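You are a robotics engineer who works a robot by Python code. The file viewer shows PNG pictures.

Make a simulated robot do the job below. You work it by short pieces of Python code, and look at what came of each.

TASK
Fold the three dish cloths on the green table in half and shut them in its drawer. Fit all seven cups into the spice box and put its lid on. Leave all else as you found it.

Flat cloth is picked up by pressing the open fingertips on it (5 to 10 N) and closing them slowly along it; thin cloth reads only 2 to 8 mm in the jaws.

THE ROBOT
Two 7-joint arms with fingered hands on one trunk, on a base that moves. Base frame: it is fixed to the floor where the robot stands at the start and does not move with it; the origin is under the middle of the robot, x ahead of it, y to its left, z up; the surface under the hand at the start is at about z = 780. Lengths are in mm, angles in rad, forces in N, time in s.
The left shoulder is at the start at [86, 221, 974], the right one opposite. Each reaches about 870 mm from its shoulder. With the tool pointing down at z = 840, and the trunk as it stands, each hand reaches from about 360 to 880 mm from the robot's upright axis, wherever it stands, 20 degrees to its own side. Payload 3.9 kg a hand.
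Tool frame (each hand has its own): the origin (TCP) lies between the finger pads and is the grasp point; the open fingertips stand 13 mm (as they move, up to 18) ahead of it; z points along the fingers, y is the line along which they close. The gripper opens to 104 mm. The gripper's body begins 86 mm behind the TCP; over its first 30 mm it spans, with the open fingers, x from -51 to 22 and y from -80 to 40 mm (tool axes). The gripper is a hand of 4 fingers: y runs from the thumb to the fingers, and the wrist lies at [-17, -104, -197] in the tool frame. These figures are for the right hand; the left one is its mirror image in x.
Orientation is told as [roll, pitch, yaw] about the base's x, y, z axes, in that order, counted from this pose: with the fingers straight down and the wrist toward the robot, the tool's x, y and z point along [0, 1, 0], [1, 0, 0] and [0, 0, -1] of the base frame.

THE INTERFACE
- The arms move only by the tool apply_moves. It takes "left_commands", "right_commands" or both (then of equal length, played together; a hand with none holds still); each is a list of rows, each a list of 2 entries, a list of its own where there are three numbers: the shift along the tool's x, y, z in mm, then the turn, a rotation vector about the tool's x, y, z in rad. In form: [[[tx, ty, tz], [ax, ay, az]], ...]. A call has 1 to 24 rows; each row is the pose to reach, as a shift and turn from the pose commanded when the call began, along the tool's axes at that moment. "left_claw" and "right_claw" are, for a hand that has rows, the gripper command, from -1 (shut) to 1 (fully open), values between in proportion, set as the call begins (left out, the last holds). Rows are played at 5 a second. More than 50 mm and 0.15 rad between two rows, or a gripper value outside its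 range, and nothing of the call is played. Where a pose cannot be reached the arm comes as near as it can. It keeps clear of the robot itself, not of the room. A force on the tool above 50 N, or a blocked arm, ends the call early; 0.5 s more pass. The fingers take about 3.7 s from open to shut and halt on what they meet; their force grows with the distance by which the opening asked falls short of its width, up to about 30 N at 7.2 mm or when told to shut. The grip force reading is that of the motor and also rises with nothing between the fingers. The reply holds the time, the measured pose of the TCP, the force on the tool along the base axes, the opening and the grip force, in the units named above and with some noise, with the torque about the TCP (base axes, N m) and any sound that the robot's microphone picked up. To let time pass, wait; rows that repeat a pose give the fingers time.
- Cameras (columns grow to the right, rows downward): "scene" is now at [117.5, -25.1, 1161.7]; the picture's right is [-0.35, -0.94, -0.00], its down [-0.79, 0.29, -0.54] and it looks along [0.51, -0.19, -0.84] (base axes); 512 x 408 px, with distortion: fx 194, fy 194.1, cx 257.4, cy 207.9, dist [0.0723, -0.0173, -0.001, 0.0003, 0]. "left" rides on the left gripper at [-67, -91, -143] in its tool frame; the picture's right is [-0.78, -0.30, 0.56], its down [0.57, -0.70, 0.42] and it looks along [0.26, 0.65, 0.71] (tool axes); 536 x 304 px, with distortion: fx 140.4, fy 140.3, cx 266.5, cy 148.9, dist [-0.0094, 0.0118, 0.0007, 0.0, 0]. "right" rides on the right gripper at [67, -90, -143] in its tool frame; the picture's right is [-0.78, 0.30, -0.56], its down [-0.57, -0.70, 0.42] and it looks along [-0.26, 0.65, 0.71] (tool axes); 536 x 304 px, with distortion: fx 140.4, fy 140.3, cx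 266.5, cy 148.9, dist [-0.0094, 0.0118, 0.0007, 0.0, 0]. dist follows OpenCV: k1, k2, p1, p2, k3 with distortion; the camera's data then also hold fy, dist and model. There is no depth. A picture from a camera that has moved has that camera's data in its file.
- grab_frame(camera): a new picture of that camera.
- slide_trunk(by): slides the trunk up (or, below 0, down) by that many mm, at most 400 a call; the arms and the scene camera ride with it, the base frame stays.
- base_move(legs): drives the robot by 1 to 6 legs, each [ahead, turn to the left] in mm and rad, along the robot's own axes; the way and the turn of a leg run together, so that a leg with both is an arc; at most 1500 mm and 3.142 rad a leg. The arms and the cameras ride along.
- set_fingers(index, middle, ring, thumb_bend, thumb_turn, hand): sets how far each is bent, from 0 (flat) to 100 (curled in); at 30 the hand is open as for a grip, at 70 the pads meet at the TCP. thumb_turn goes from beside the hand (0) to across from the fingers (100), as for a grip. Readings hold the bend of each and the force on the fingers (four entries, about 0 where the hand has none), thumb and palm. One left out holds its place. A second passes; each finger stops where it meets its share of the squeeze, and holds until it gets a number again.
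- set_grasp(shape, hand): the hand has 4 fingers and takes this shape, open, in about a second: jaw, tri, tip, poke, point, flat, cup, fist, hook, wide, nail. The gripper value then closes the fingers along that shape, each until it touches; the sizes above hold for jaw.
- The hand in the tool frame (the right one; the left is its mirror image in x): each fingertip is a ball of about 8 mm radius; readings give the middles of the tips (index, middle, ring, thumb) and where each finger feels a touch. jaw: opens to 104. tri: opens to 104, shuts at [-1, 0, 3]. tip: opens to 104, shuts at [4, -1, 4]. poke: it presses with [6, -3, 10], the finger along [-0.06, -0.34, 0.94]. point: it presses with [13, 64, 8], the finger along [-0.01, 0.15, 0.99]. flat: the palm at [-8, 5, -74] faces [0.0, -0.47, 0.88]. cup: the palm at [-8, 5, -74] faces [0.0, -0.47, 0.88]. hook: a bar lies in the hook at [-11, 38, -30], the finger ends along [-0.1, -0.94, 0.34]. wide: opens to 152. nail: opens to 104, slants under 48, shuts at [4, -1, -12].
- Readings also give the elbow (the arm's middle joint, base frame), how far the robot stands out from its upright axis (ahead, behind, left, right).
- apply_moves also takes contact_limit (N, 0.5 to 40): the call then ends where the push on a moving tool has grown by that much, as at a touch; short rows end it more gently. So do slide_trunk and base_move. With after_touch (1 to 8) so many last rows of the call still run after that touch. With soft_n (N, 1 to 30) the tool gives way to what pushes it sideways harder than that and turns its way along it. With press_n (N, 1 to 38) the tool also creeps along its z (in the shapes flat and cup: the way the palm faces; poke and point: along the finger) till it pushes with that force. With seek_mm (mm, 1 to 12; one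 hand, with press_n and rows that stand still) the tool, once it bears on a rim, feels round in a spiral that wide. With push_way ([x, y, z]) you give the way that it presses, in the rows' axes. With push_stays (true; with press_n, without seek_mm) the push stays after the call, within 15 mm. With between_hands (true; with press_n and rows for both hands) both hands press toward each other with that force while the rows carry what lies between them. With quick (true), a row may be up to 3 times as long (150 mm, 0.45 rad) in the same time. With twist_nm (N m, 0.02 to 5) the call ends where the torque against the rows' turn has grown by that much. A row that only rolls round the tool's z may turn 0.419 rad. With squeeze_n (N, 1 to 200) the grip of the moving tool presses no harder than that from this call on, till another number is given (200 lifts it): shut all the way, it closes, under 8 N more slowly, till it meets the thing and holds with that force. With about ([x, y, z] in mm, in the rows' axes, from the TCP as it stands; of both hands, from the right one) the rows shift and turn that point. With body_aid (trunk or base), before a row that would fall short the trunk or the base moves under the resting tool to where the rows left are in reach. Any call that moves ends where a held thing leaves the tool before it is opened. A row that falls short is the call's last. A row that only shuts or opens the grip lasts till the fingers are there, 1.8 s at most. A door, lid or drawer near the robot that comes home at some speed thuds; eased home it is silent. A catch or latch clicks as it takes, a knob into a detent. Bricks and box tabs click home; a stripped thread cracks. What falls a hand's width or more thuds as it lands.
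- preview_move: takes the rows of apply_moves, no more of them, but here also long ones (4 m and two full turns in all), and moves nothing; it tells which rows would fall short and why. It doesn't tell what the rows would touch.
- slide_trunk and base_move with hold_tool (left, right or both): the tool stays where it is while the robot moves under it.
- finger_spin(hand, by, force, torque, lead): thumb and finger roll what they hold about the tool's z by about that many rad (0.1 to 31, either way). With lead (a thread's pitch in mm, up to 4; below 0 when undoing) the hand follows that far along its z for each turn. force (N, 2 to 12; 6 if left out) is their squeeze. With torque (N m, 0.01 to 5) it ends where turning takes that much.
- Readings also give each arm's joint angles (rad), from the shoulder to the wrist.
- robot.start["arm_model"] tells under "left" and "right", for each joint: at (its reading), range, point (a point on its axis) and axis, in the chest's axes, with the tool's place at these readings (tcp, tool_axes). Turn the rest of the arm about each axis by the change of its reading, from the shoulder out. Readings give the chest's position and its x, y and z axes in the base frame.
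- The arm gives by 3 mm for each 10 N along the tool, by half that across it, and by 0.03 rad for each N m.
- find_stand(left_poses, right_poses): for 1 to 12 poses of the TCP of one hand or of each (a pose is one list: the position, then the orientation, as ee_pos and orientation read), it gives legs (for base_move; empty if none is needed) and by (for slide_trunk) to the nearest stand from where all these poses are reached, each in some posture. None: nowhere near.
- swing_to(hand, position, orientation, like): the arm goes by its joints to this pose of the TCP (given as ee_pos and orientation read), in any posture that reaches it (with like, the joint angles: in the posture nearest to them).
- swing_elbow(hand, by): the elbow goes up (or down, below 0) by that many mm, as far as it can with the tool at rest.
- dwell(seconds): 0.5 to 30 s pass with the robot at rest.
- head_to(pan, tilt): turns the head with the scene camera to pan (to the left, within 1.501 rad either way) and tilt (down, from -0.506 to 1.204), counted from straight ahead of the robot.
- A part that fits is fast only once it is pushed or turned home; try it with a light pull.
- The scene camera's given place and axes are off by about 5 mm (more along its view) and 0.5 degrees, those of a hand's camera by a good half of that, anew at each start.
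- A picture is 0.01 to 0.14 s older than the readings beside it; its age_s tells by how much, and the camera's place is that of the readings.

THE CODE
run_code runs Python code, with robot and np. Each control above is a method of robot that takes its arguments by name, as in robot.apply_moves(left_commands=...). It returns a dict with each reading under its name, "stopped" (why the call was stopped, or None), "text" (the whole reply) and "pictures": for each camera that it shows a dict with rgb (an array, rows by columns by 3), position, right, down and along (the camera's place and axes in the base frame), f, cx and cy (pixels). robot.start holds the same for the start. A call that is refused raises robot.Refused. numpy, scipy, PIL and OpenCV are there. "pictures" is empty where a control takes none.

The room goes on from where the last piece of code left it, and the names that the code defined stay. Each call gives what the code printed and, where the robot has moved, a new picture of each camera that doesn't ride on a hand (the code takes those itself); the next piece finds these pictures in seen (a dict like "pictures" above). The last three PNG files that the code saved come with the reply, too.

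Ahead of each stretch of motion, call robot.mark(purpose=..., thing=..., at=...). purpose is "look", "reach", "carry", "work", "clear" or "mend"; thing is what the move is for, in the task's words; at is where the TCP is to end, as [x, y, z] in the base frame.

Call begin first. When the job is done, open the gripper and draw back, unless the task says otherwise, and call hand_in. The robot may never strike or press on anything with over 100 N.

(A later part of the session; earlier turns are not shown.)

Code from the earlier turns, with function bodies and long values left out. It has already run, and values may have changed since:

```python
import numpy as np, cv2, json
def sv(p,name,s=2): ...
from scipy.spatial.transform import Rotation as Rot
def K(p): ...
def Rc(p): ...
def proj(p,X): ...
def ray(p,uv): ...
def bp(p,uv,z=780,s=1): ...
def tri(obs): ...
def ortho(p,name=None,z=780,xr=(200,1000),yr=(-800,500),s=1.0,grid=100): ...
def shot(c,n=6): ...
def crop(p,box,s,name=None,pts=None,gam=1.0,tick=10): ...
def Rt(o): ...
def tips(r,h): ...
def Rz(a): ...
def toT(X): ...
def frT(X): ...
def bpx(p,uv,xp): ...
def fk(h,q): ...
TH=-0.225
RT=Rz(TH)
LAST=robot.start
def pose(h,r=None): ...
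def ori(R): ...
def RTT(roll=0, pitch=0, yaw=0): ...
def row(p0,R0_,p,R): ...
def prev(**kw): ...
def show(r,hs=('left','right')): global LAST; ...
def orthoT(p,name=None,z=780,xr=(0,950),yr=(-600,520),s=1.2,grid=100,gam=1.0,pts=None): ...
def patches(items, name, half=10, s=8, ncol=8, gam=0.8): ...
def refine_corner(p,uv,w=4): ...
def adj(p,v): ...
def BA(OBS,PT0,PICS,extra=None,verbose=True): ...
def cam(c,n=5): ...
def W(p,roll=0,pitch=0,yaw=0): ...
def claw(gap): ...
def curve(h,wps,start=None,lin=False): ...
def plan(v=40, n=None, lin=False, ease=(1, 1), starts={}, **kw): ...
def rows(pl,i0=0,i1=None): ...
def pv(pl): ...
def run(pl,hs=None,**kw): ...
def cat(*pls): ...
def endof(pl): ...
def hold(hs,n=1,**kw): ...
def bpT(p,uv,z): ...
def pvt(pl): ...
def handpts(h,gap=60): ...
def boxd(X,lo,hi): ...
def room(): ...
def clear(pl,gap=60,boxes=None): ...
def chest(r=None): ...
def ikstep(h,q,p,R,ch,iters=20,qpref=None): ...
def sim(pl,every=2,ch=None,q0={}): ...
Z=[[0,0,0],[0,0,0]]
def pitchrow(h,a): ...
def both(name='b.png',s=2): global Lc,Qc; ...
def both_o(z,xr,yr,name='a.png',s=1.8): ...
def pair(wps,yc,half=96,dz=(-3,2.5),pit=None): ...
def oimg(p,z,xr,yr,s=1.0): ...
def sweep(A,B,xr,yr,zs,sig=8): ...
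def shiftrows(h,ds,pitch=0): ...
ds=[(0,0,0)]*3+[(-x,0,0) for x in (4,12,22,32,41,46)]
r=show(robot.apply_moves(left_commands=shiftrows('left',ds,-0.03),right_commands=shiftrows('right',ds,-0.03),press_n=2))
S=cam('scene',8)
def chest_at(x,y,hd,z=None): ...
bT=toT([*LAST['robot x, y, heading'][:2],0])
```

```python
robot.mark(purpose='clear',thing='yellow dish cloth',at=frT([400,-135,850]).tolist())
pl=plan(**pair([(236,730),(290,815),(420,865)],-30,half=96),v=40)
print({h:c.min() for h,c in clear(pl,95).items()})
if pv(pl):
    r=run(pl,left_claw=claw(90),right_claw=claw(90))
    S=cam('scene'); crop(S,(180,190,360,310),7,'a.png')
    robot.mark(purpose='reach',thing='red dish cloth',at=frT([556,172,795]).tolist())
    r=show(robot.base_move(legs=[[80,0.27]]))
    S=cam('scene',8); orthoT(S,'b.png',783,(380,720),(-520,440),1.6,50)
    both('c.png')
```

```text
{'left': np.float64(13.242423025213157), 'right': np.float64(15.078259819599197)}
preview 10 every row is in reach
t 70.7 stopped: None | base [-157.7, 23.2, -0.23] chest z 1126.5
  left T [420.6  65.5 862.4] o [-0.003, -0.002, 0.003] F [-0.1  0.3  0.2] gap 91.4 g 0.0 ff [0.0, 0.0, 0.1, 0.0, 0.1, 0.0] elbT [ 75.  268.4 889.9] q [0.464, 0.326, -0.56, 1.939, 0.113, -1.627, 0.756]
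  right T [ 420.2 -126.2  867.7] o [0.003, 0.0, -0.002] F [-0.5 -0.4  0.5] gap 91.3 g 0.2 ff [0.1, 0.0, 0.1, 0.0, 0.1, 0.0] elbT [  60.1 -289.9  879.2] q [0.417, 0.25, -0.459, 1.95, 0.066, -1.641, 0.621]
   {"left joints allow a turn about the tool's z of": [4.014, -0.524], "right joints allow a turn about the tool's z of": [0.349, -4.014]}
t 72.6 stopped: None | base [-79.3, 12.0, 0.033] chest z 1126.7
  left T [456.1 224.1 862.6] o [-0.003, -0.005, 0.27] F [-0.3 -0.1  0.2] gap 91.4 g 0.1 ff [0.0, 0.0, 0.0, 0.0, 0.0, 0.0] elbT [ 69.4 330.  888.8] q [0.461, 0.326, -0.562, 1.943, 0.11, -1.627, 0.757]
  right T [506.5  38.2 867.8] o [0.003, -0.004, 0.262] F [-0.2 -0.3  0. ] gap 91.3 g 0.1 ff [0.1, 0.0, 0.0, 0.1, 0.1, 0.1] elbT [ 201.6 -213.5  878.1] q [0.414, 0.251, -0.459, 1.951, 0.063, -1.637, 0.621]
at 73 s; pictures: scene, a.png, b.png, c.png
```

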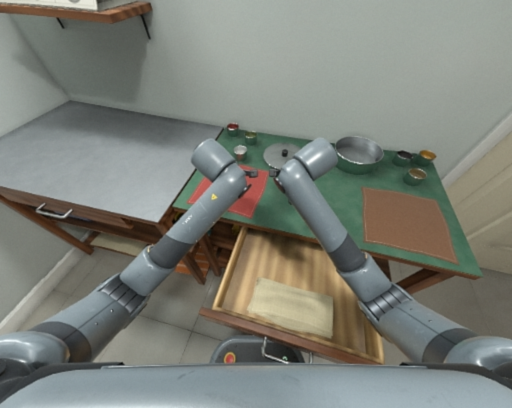

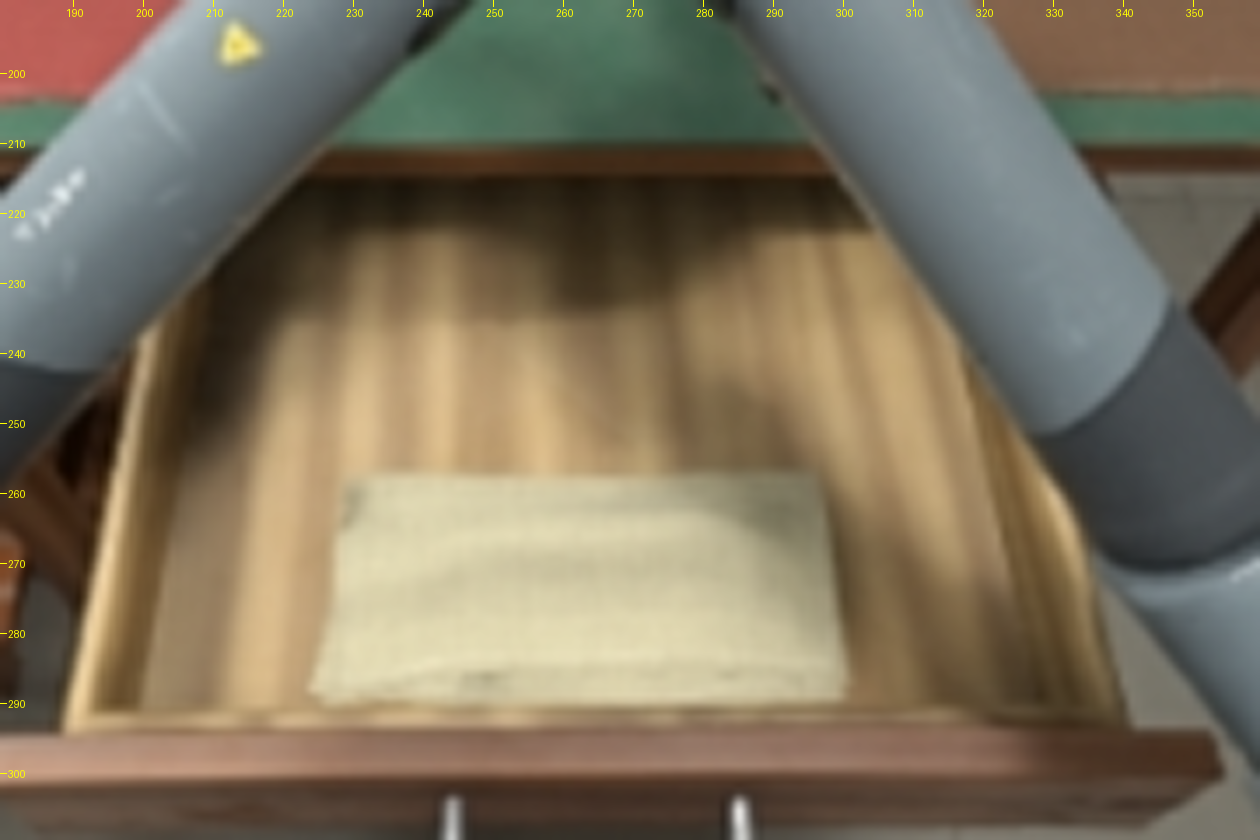

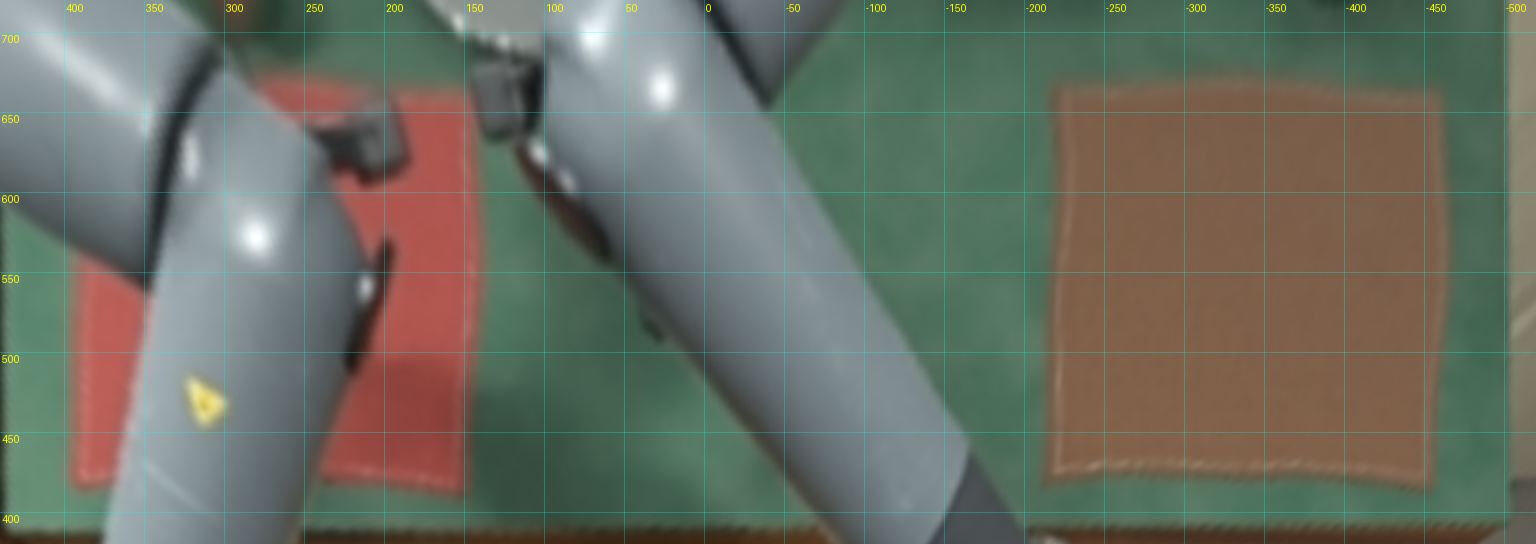

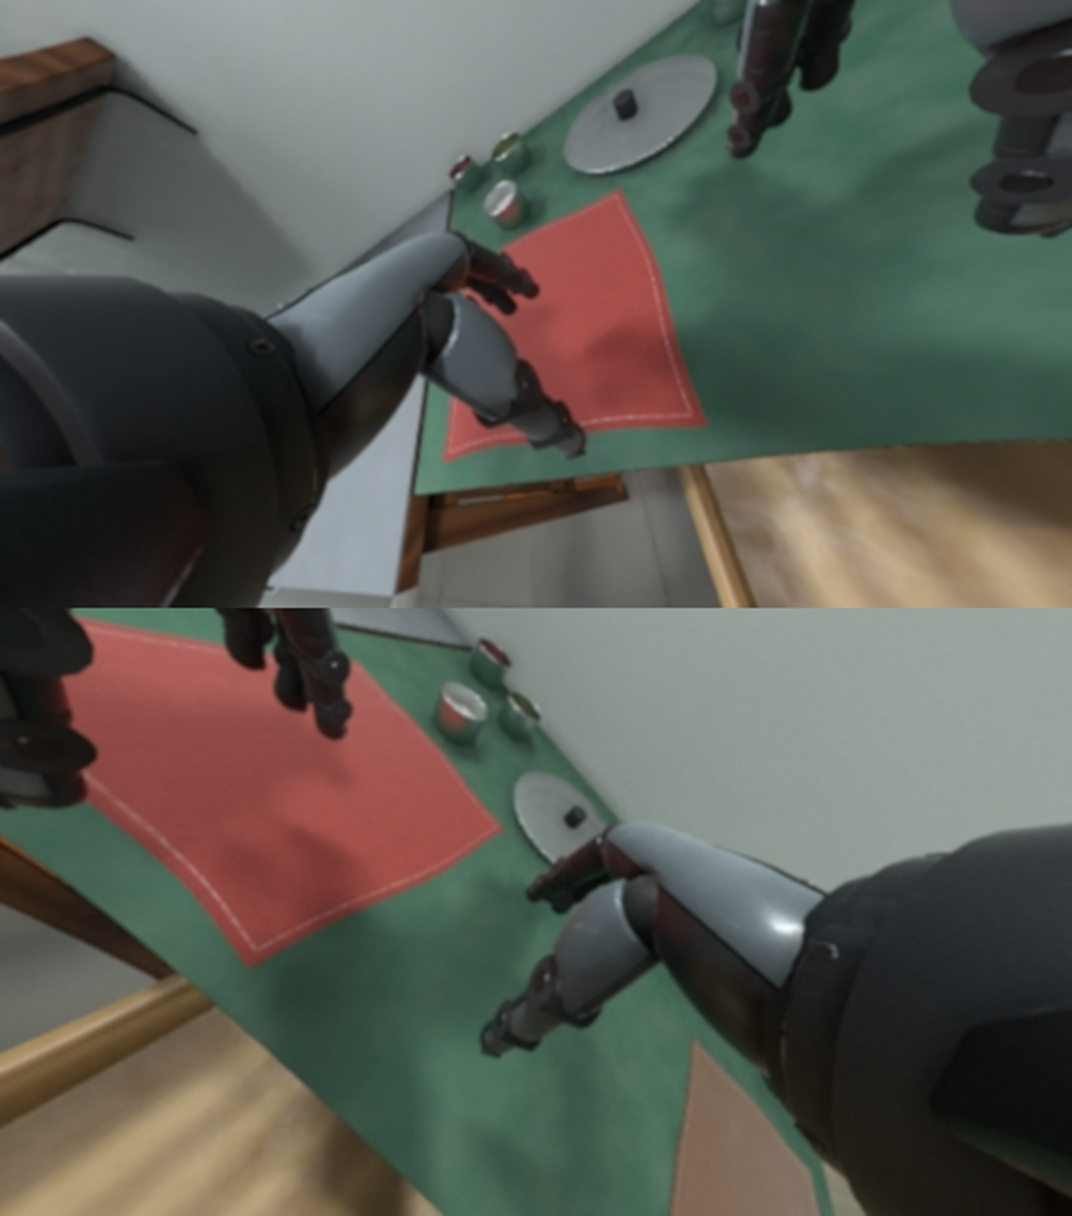

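```python
pl=plan(left=[W((540,345,845),0,-0.008,0.04),W((557,360,806),0,-0.008,0)],right=[W((545,155,850),0,-0.016,0.04),W((554,171,810),0,-0.016,0)],v=30)
if pv(pl):
    r=run(pl,left_claw=claw(62),right_claw=claw(62))
    r=hold(['left','right'],9,press_n=7)
    print([round(v,2) for v in r['left_moment']],[round(v,2) for v in r['right_moment']])
    both('a.png'); both_o(783,(350,750),(60,460),'b.png')
```

```text
preview 9 every row is in reach
t 75.0 stopped: None | base [-79.3, 12.0, 0.033] chest z 1126.6
  left T [556.9 360.3 805.1] o [-0.002, -0.003, -0.0] F [-0.2 -0.2  0.2] gap 61.6 g 0.1 ff [0.0, 0.1, 0.0, 0.0, 0.0, 0.0] elbT [107.5 368.3 935.9] q [0.646, 0.45, -0.398, 1.384, 0.529, -1.171, 0.218]
  right T [554.1 171.8 809.7] o [-0.003, -0.014, 0.003] F [-0.5 -0.   0.2] gap 62.6 g 0.0 ff [0.0, 0.1, 0.0, 0.0, 0.0, 0.0] elbT [ 284.5 -149.2  956. ] q [0.862, 0.232, -0.915, 1.351, 0.188, -1.48, 1.283]
   {"left joints allow a turn about the tool's z of": [1.047, -0.175], "right joints allow a turn about the tool's z of": [0.698, -2.094]}
t 77.3 stopped: None | base [-79.4, 12.0, 0.033] chest z 1126.3
  left T [556.9 360.4 790.6] o [0.002, -0.007, 0.0] F [0.3 0.6 7. ] gap 61.4 g 0.0 ff [0.0, 0.1, 0.0, 0.1, 0.1, 0.1] elbT [106.3 364.8 933.1] q [0.637, 0.44, -0.408, 1.353, 0.517, -1.133, 0.211]
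  right T [554.2 172.1 796.1] o [-0.004, -0.018, 0.002] F [ 0.5 -1.3  6. ] gap 61.2 g 0.0 ff [0.1, 0.0, 0.0, 0.1, 0.1, 0.0] elbT [ 281.2 -148.3  952. ] q [0.852, 0.222, -0.927, 1.318, 0.173, -1.445, 1.293]
   {"left joints allow a turn about the tool's z of": [1.047, -0.175], "right joints allow a turn about the tool's z of": [0.698, -2.094]}
[0.1, -0.04, 0.06] [-0.04, -0.21, -0.01]
at 77 s; pictures: scene, a.png, b.png
```

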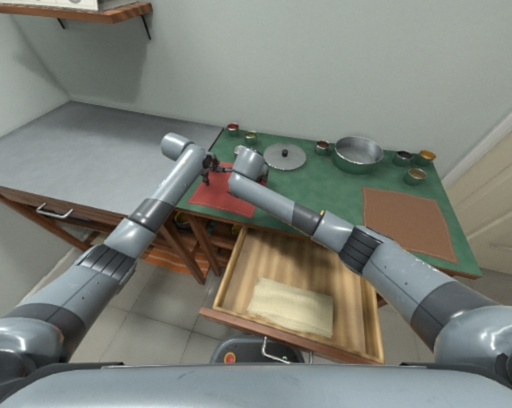

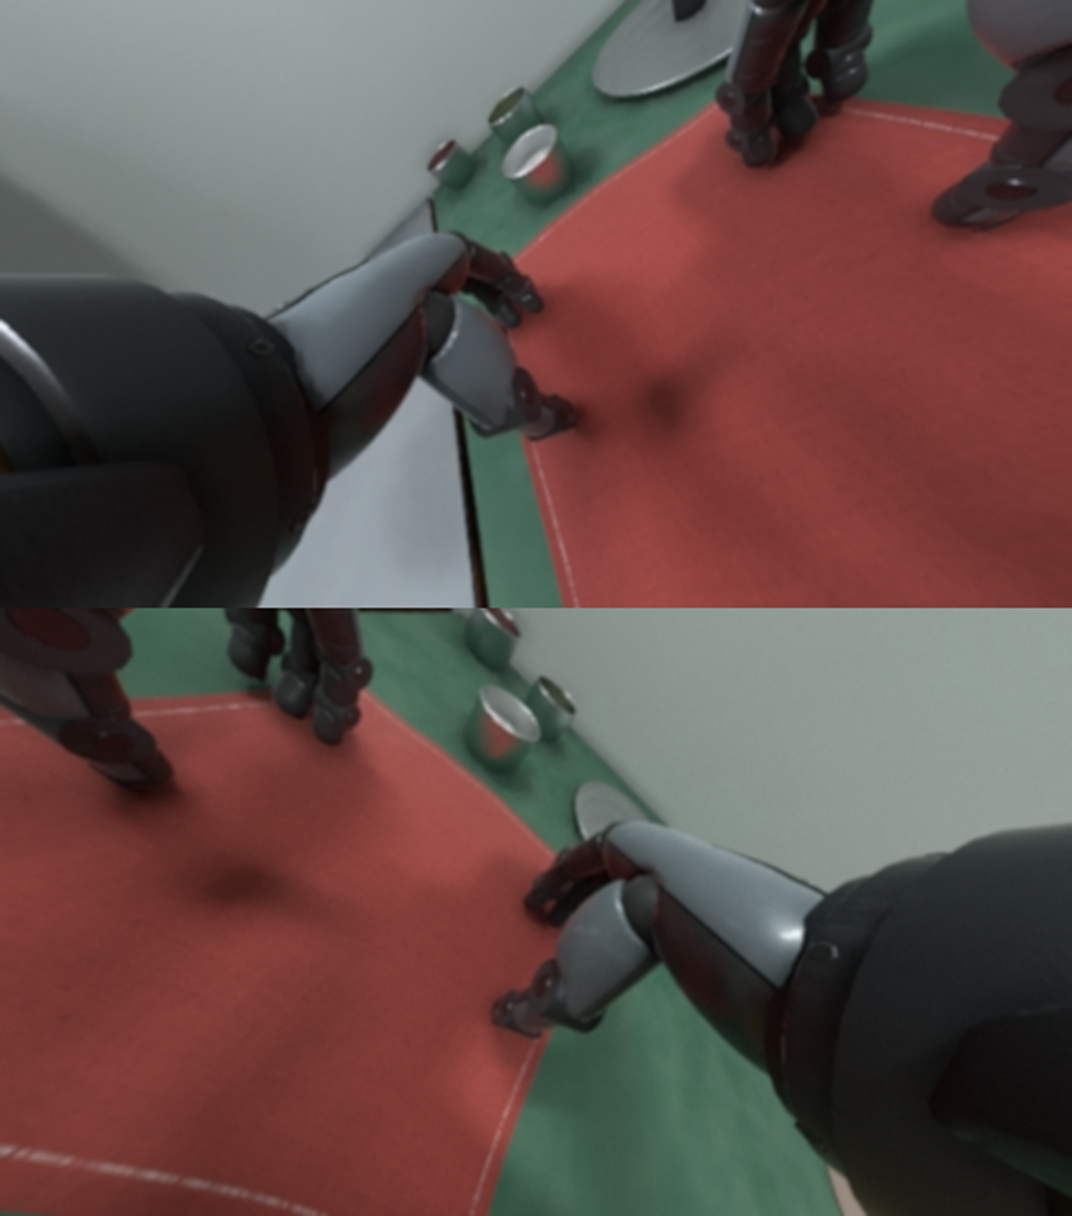

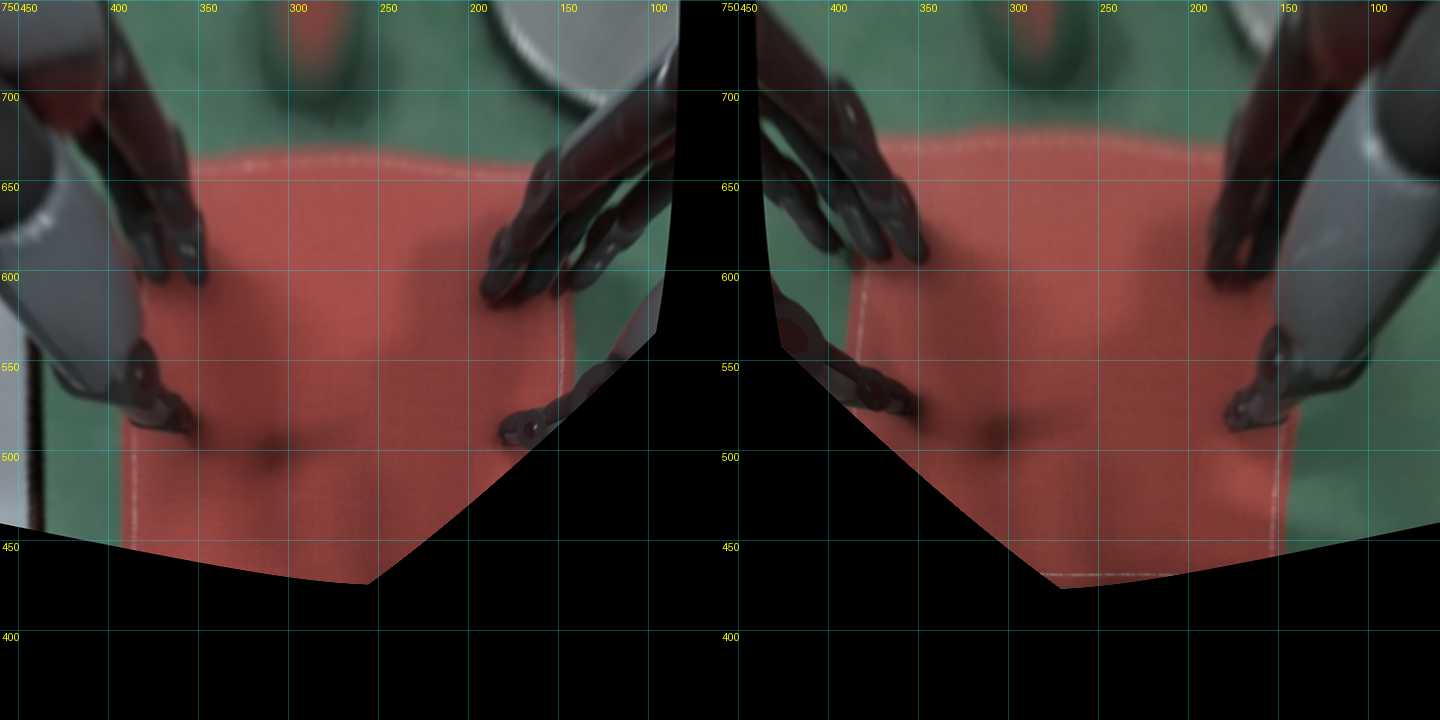

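```python
robot.mark(purpose='work',thing='red dish cloth',at=frT([554,172,796]).tolist())
r=show(robot.apply_moves(left_commands=[Z]*14,right_commands=[pitchrow('right',-0.018)]*14,press_n=7,left_claw=-1,right_claw=-1))
print([round(v,2) for v in r['left_moment']],[round(v,2) for v in r['right_moment']],r['left_fingertips'],r['right_fingertips'])
both('a.png'); both_o(783,(350,750),(60,460),'b.png')
```

```text
t 80.4 stopped: stopped in row 14 (left hand): the held thing left the tool; the commanded pose is now the measured one | base [-79.4, 12.0, 0.034] chest z 1126.4
  left T [558.5 360.5 790.5] o [0.0, -0.012, -0.002] F [-0.4 -0.2  6.1] gap 6.3 g 0.1 ff [0.1, 0.0, 0.1, 0.0, 1.9, 0.0] elbT [106.3 364.8 933.1] q [0.637, 0.44, -0.407, 1.353, 0.517, -1.126, 0.209]
  right T [552.5 172.7 796.2] o [0.003, -0.033, 0.005] F [ 0.1  0.  -0.2] gap 0.0 g 29.6 ff [0.0, 0.1, 0.0, 0.1, 0.0, 0.0] elbT [ 279.6 -151.4  948.9] q [0.84, 0.227, -0.932, 1.339, 0.154, -1.442, 1.306]
   {"left joints allow a turn about the tool's z of": [1.047, -0.175], "right joints allow a turn about the tool's z of": [0.698, -2.094], 'stopped in row 14 (left hand)': 'the held thing left the tool; the commanded pose is now the measured one'}
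[0.07, 0.04, 0.02] [0.0, -0.01, -0.01] [[-6.4, 1.1, 4.0], [11.1, 19.5, 3.4], [30.1, 7.0, 0.6], [1.0, -10.7, 2.5]] [[5.2, -4.5, 0.9], [-10.7, -6.3, 0.8], [-29.6, -0.2, 1.7], [-1.0, -12.0, 0.4]]
at 81 s; pictures: scene, a.png, b.png
```

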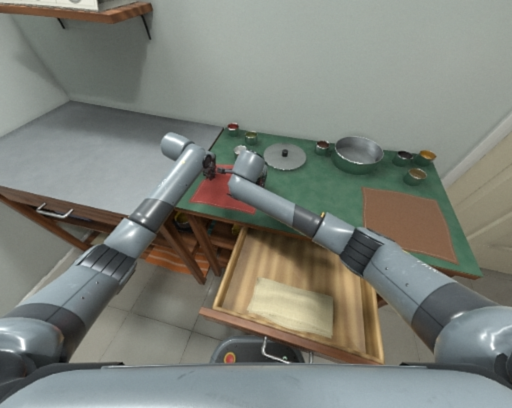

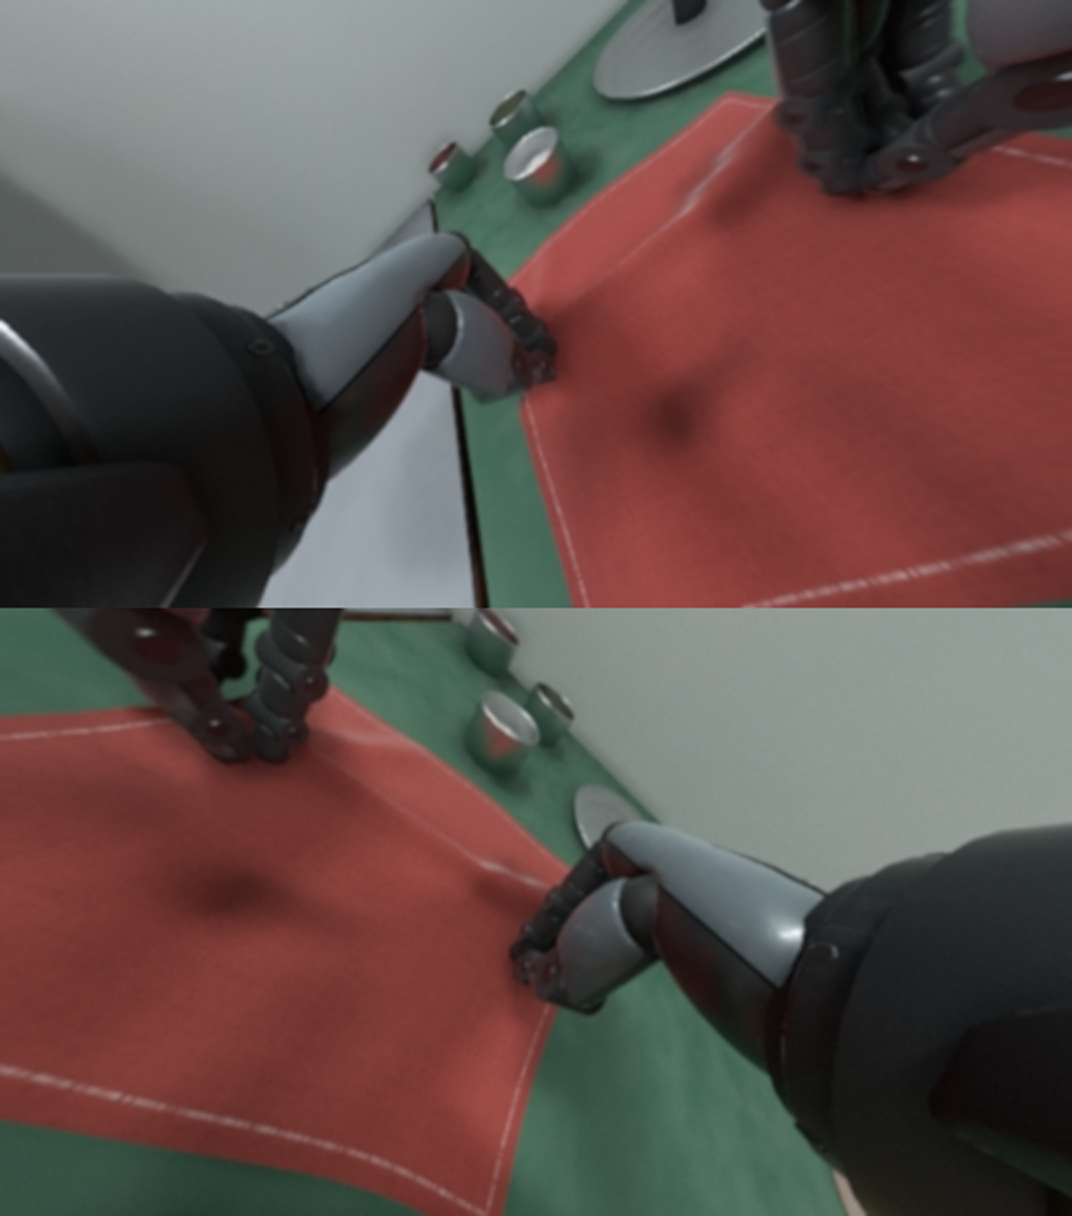

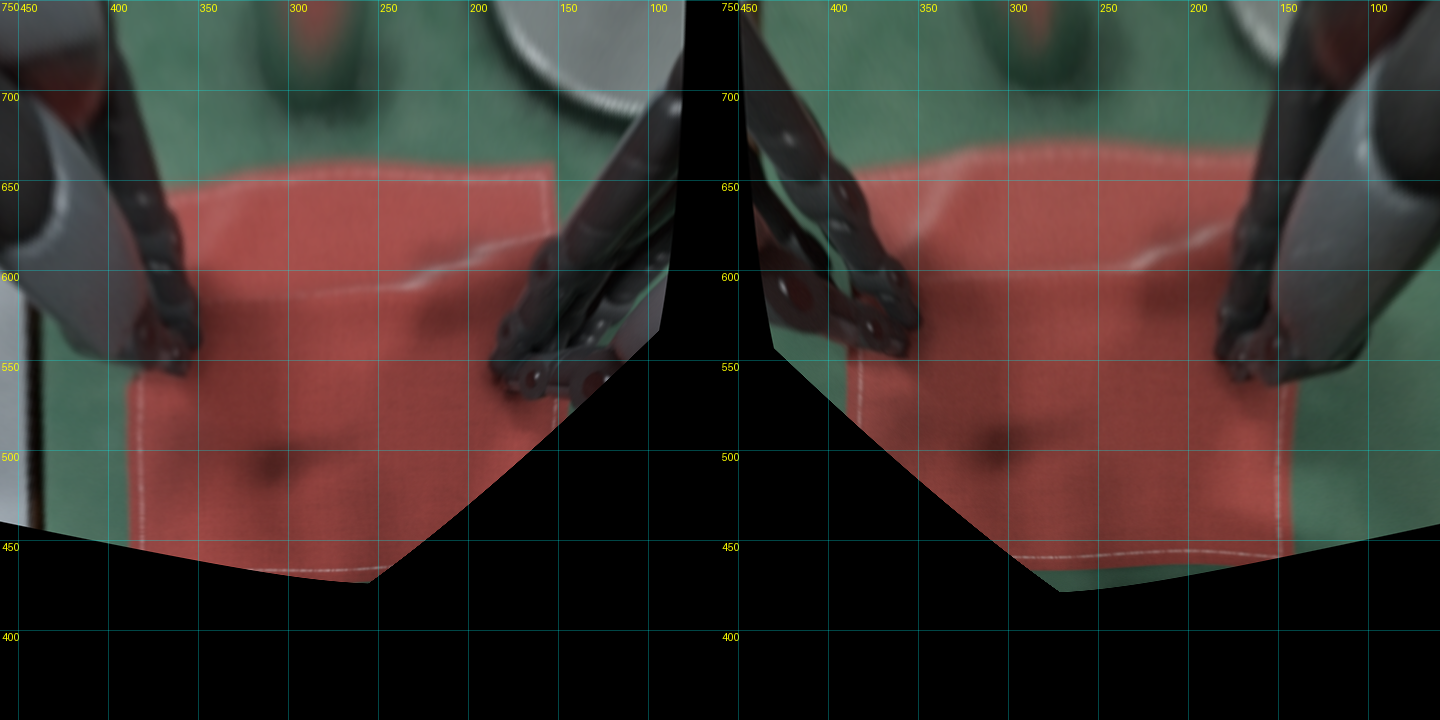

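```python
robot.mark(purpose='mend',thing='red dish cloth (draw it flat again)',at=frT([554,172,796]).tolist())
r=show(robot.apply_moves(left_commands=[pitchrow('left',-0.012)]*9,right_commands=[Z]*9,press_n=4,left_claw=claw(52),right_claw=claw(52)))
print([round(v,2) for v in r['left_moment']],[round(v,2) for v in r['right_moment']],r['left_fingertips'],r['right_fingertips'])
both('a.png'); both_o(783,(350,750),(60,460),'b.png')
S=cam('scene',8); orthoT(S,'c.png',783,(350,750),(60,460),2,50)
```

```text
t 83.3 stopped: None | base [-79.3, 12.0, 0.033] chest z 1126.4
  left T [558.9 360.  791.1] o [0.004, -0.019, -0.002] F [ 2.8 -0.3  4.5] gap 51.5 g 0.1 ff [0.1, 0.0, 0.1, 0.0, 0.2, 0.0] elbT [105.  365.8 931.9] q [0.632, 0.44, -0.408, 1.36, 0.511, -1.121, 0.211]
  right T [552.9 172.6 797.2] o [0.005, -0.029, 0.003] F [-2.  -0.5  4.6] gap 51.1 g 0.0 ff [0.1, 0.0, 0.0, 0.1, 0.0, 0.0] elbT [ 279.8 -151.3  950. ] q [0.84, 0.227, -0.929, 1.339, 0.157, -1.443, 1.302]
   {"left joints allow a turn about the tool's z of": [1.047, -0.175], "right joints allow a turn about the tool's z of": [0.698, -2.094]}
[0.07, 0.13, 0.01] [0.11, 0.17, 0.03] [[-10.2, 34.4, 4.0], [11.1, 33.6, 4.0], [31.6, 33.8, 0.2], [-0.6, -35.0, 3.0]] [[10.2, 30.9, 3.6], [-10.8, 33.1, 3.4], [-32.1, 30.3, 1.3], [-0.2, -34.7, 2.8]]
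at 84 s; pictures: scene, a.png, b.png, c.png
```

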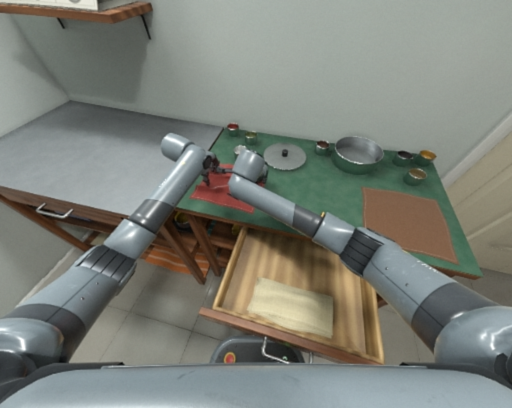

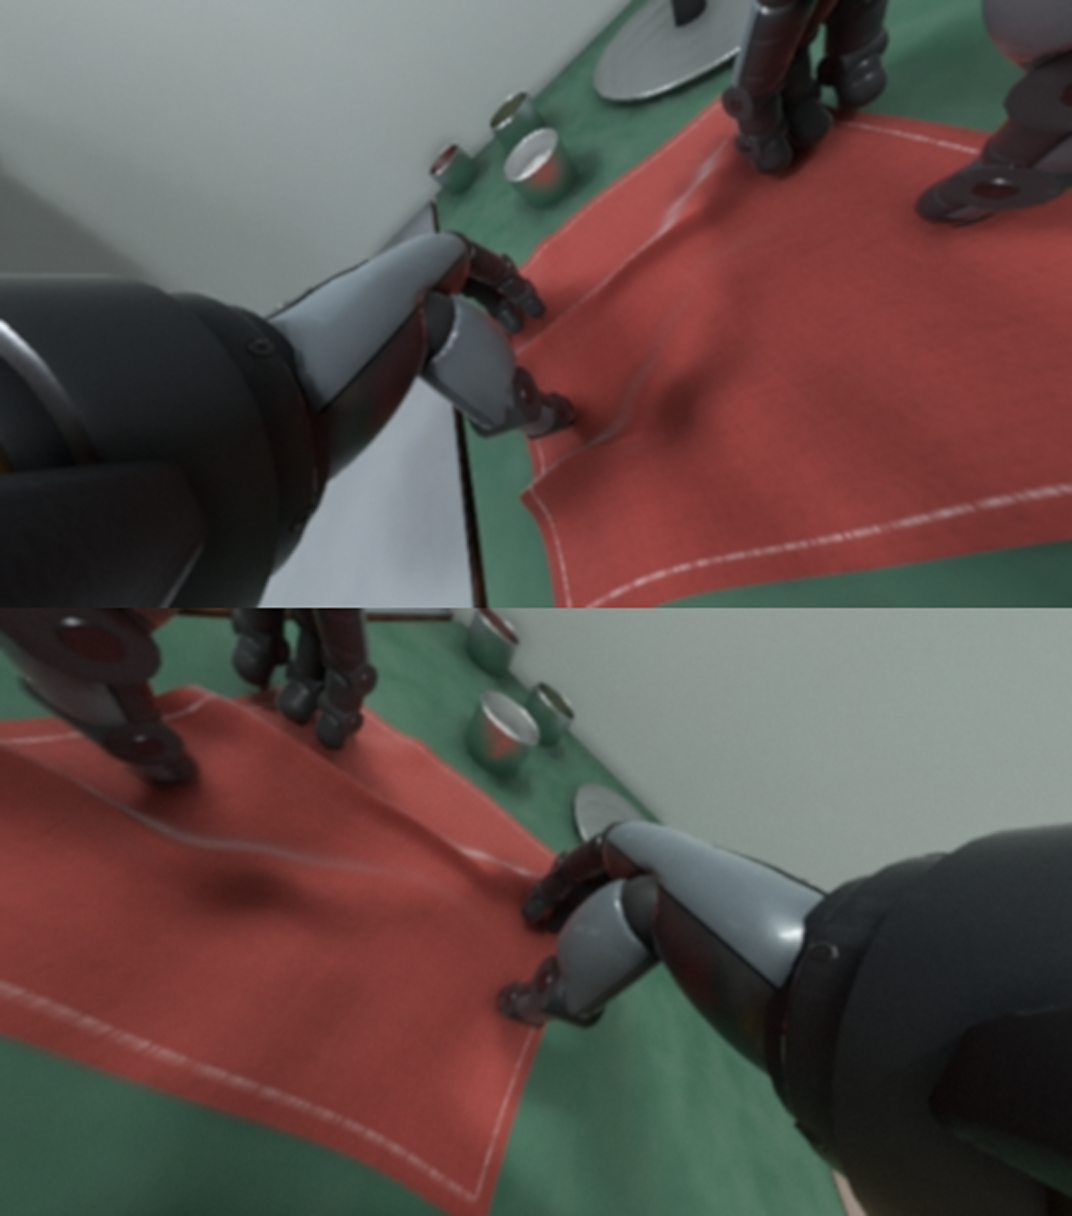

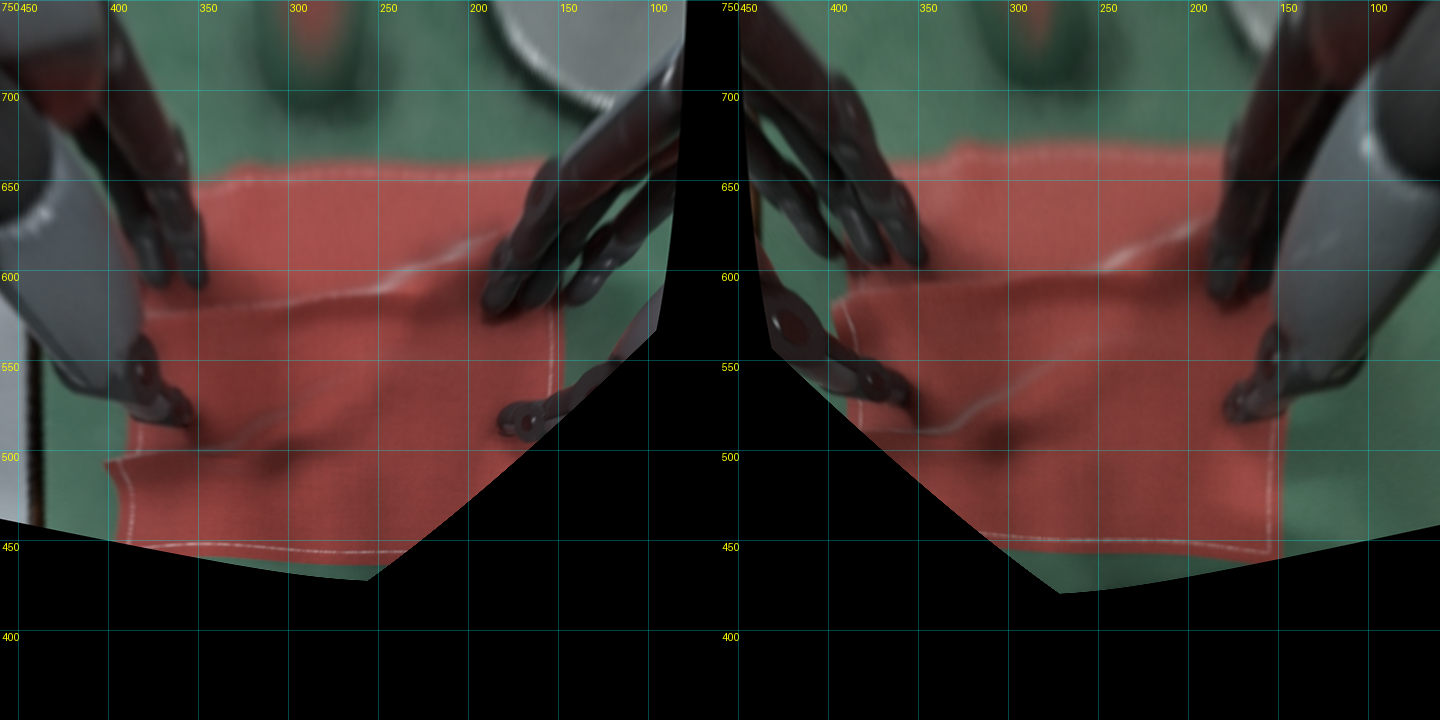

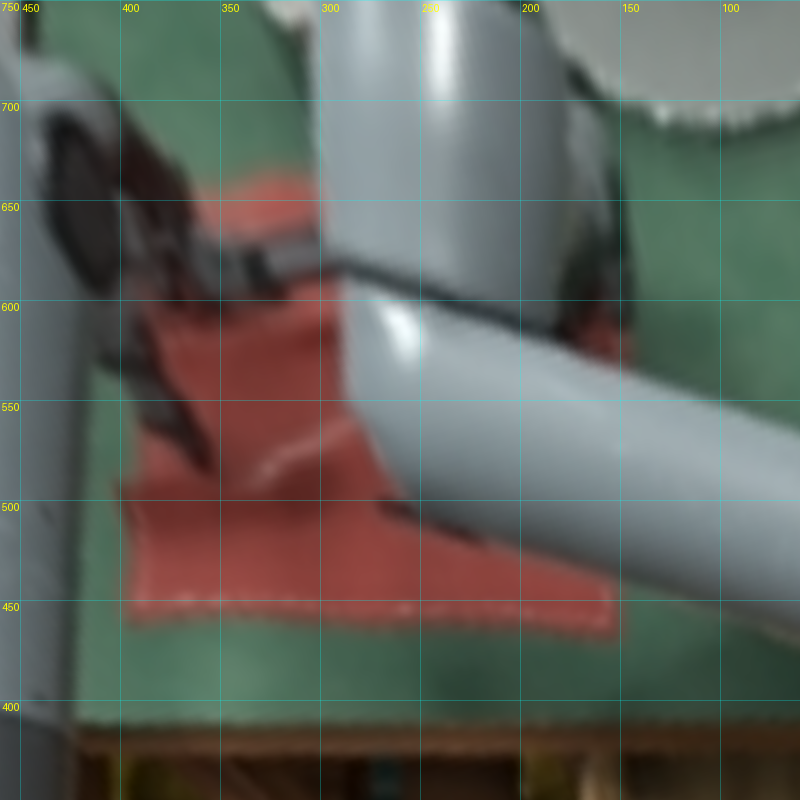

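```python
PT=-0.2
pl=plan(left=[W((552,360,825),0,-0.08,0),W((520,358,835),0,-0.17,0),W((511,358,812),0,PT,0)],right=[W((547,172,831),0,-0.08,0),W((517,175,840),0,-0.17,0),W((508,176,817),0,PT,0)],v=18)
def downway(h): return [float(v) for v in pose(h)[1].T@np.array([0,0,-1.])]
if pv(pl):
    r=run(pl,left_claw=claw(98),right_claw=claw(98))
    r=hold(['left','right'],8,press_n=3,push_way=downway('right'))
    both('a.png')
    n=7; s=np.array([.08,.25,.45,.65,.82,.95,1])
    r=show(robot.apply_moves(left_commands=shiftrows('left',[(-44*u,0,0) for u in s]),right_commands=shiftrows('right',[(-30*u,0,0) for u in s]),press_n=3,push_way=downway('right')))
    both('c.png'); both_o(783,(350,750),(60,460),'b.png')
```

```text
preview 8 every row is in reach
t 85.7 stopped: None | base [-79.4, 12.0, 0.033] chest z 1126.6
  left T [510.1 358.8 808.4] o [-0.004, -0.197, 0.0] F [-0.1 -0.   0.5] gap 94.1 g 0.0 ff [0.0, 0.0, 0.1, 0.0, 0.0, 0.0] elbT [ 29.8 376.2 896. ] q [0.361, 0.494, -0.335, 1.717, 0.412, -1.037, 0.255]
  right T [508.2 175.8 813.7] o [0.0, -0.199, 0.005] F [-0.4  0.   0.7] gap 92.2 g 0.1 ff [0.0, 0.1, 0.0, 0.1, 0.0, 0.0] elbT [ 264.2 -168.4  928.9] q [0.747, 0.255, -1.023, 1.548, -0.07, -1.541, 1.414]
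   {"left joints allow a turn about the tool's z of": [2.269, -0.175], "right joints allow a turn about the tool's z of": [0.524, -2.967]}
t 87.7 stopped: None | base [-79.4, 12.0, 0.034] chest z 1126.6
  left T [510.1 358.3 800.6] o [-0.004, -0.197, 0.0] F [0.2 0.  1.5] gap 94.1 g 0.0 ff [0.0, 0.0, 0.0, 0.0, 0.0, 0.0] elbT [ 28.5 373.9 894.1] q [0.356, 0.489, -0.34, 1.702, 0.405, -1.019, 0.253]
  right T [508.  176.4 806.4] o [0.0, -0.199, 0.005] F [-0.  -0.4  0.5] gap 92.2 g 0.2 ff [0.0, 0.0, 0.1, 0.0, 0.0, 0.0] elbT [ 262.3 -168.7  927. ] q [0.74, 0.251, -1.03, 1.532, -0.077, -1.525, 1.422]
   {"left joints allow a turn about the tool's z of": [2.094, -0.175], "right joints allow a turn about the tool's z of": [0.524, -2.967]}
t 89.6 stopped: None | base [-79.4, 12.0, 0.034] chest z 1126.5
  left T [465.7 358.5 798.7] o [-0.002, -0.195, 0.0] F [-0.1 -0.1  1.2] gap 90.7 g 0.1 ff [0.0, 0.0, 0.0, 0.0, 1.0, 0.1] elbT [-13.8 378.5 884.9] q [0.218, 0.525, -0.312, 1.869, 0.393, -1.045, 0.262]
  right T [477.5 177.  803.1] o [0.0, -0.197, 0.007] F [-0.4  0.1  0.8] gap 90.2 g 0.0 ff [0.1, 0.0, 0.0, 0.0, 0.1, 0.1] elbT [ 251.6 -172.2  916. ] q [0.693, 0.244, -1.058, 1.606, -0.119, -1.583, 1.44]
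   {"left joints allow a turn about the tool's z of": [3.491, -0.175], "right joints allow a turn about the tool's z of": [0.524, -3.491]}
at 90 s; pictures: scene, a.png, c.png, b.png
```

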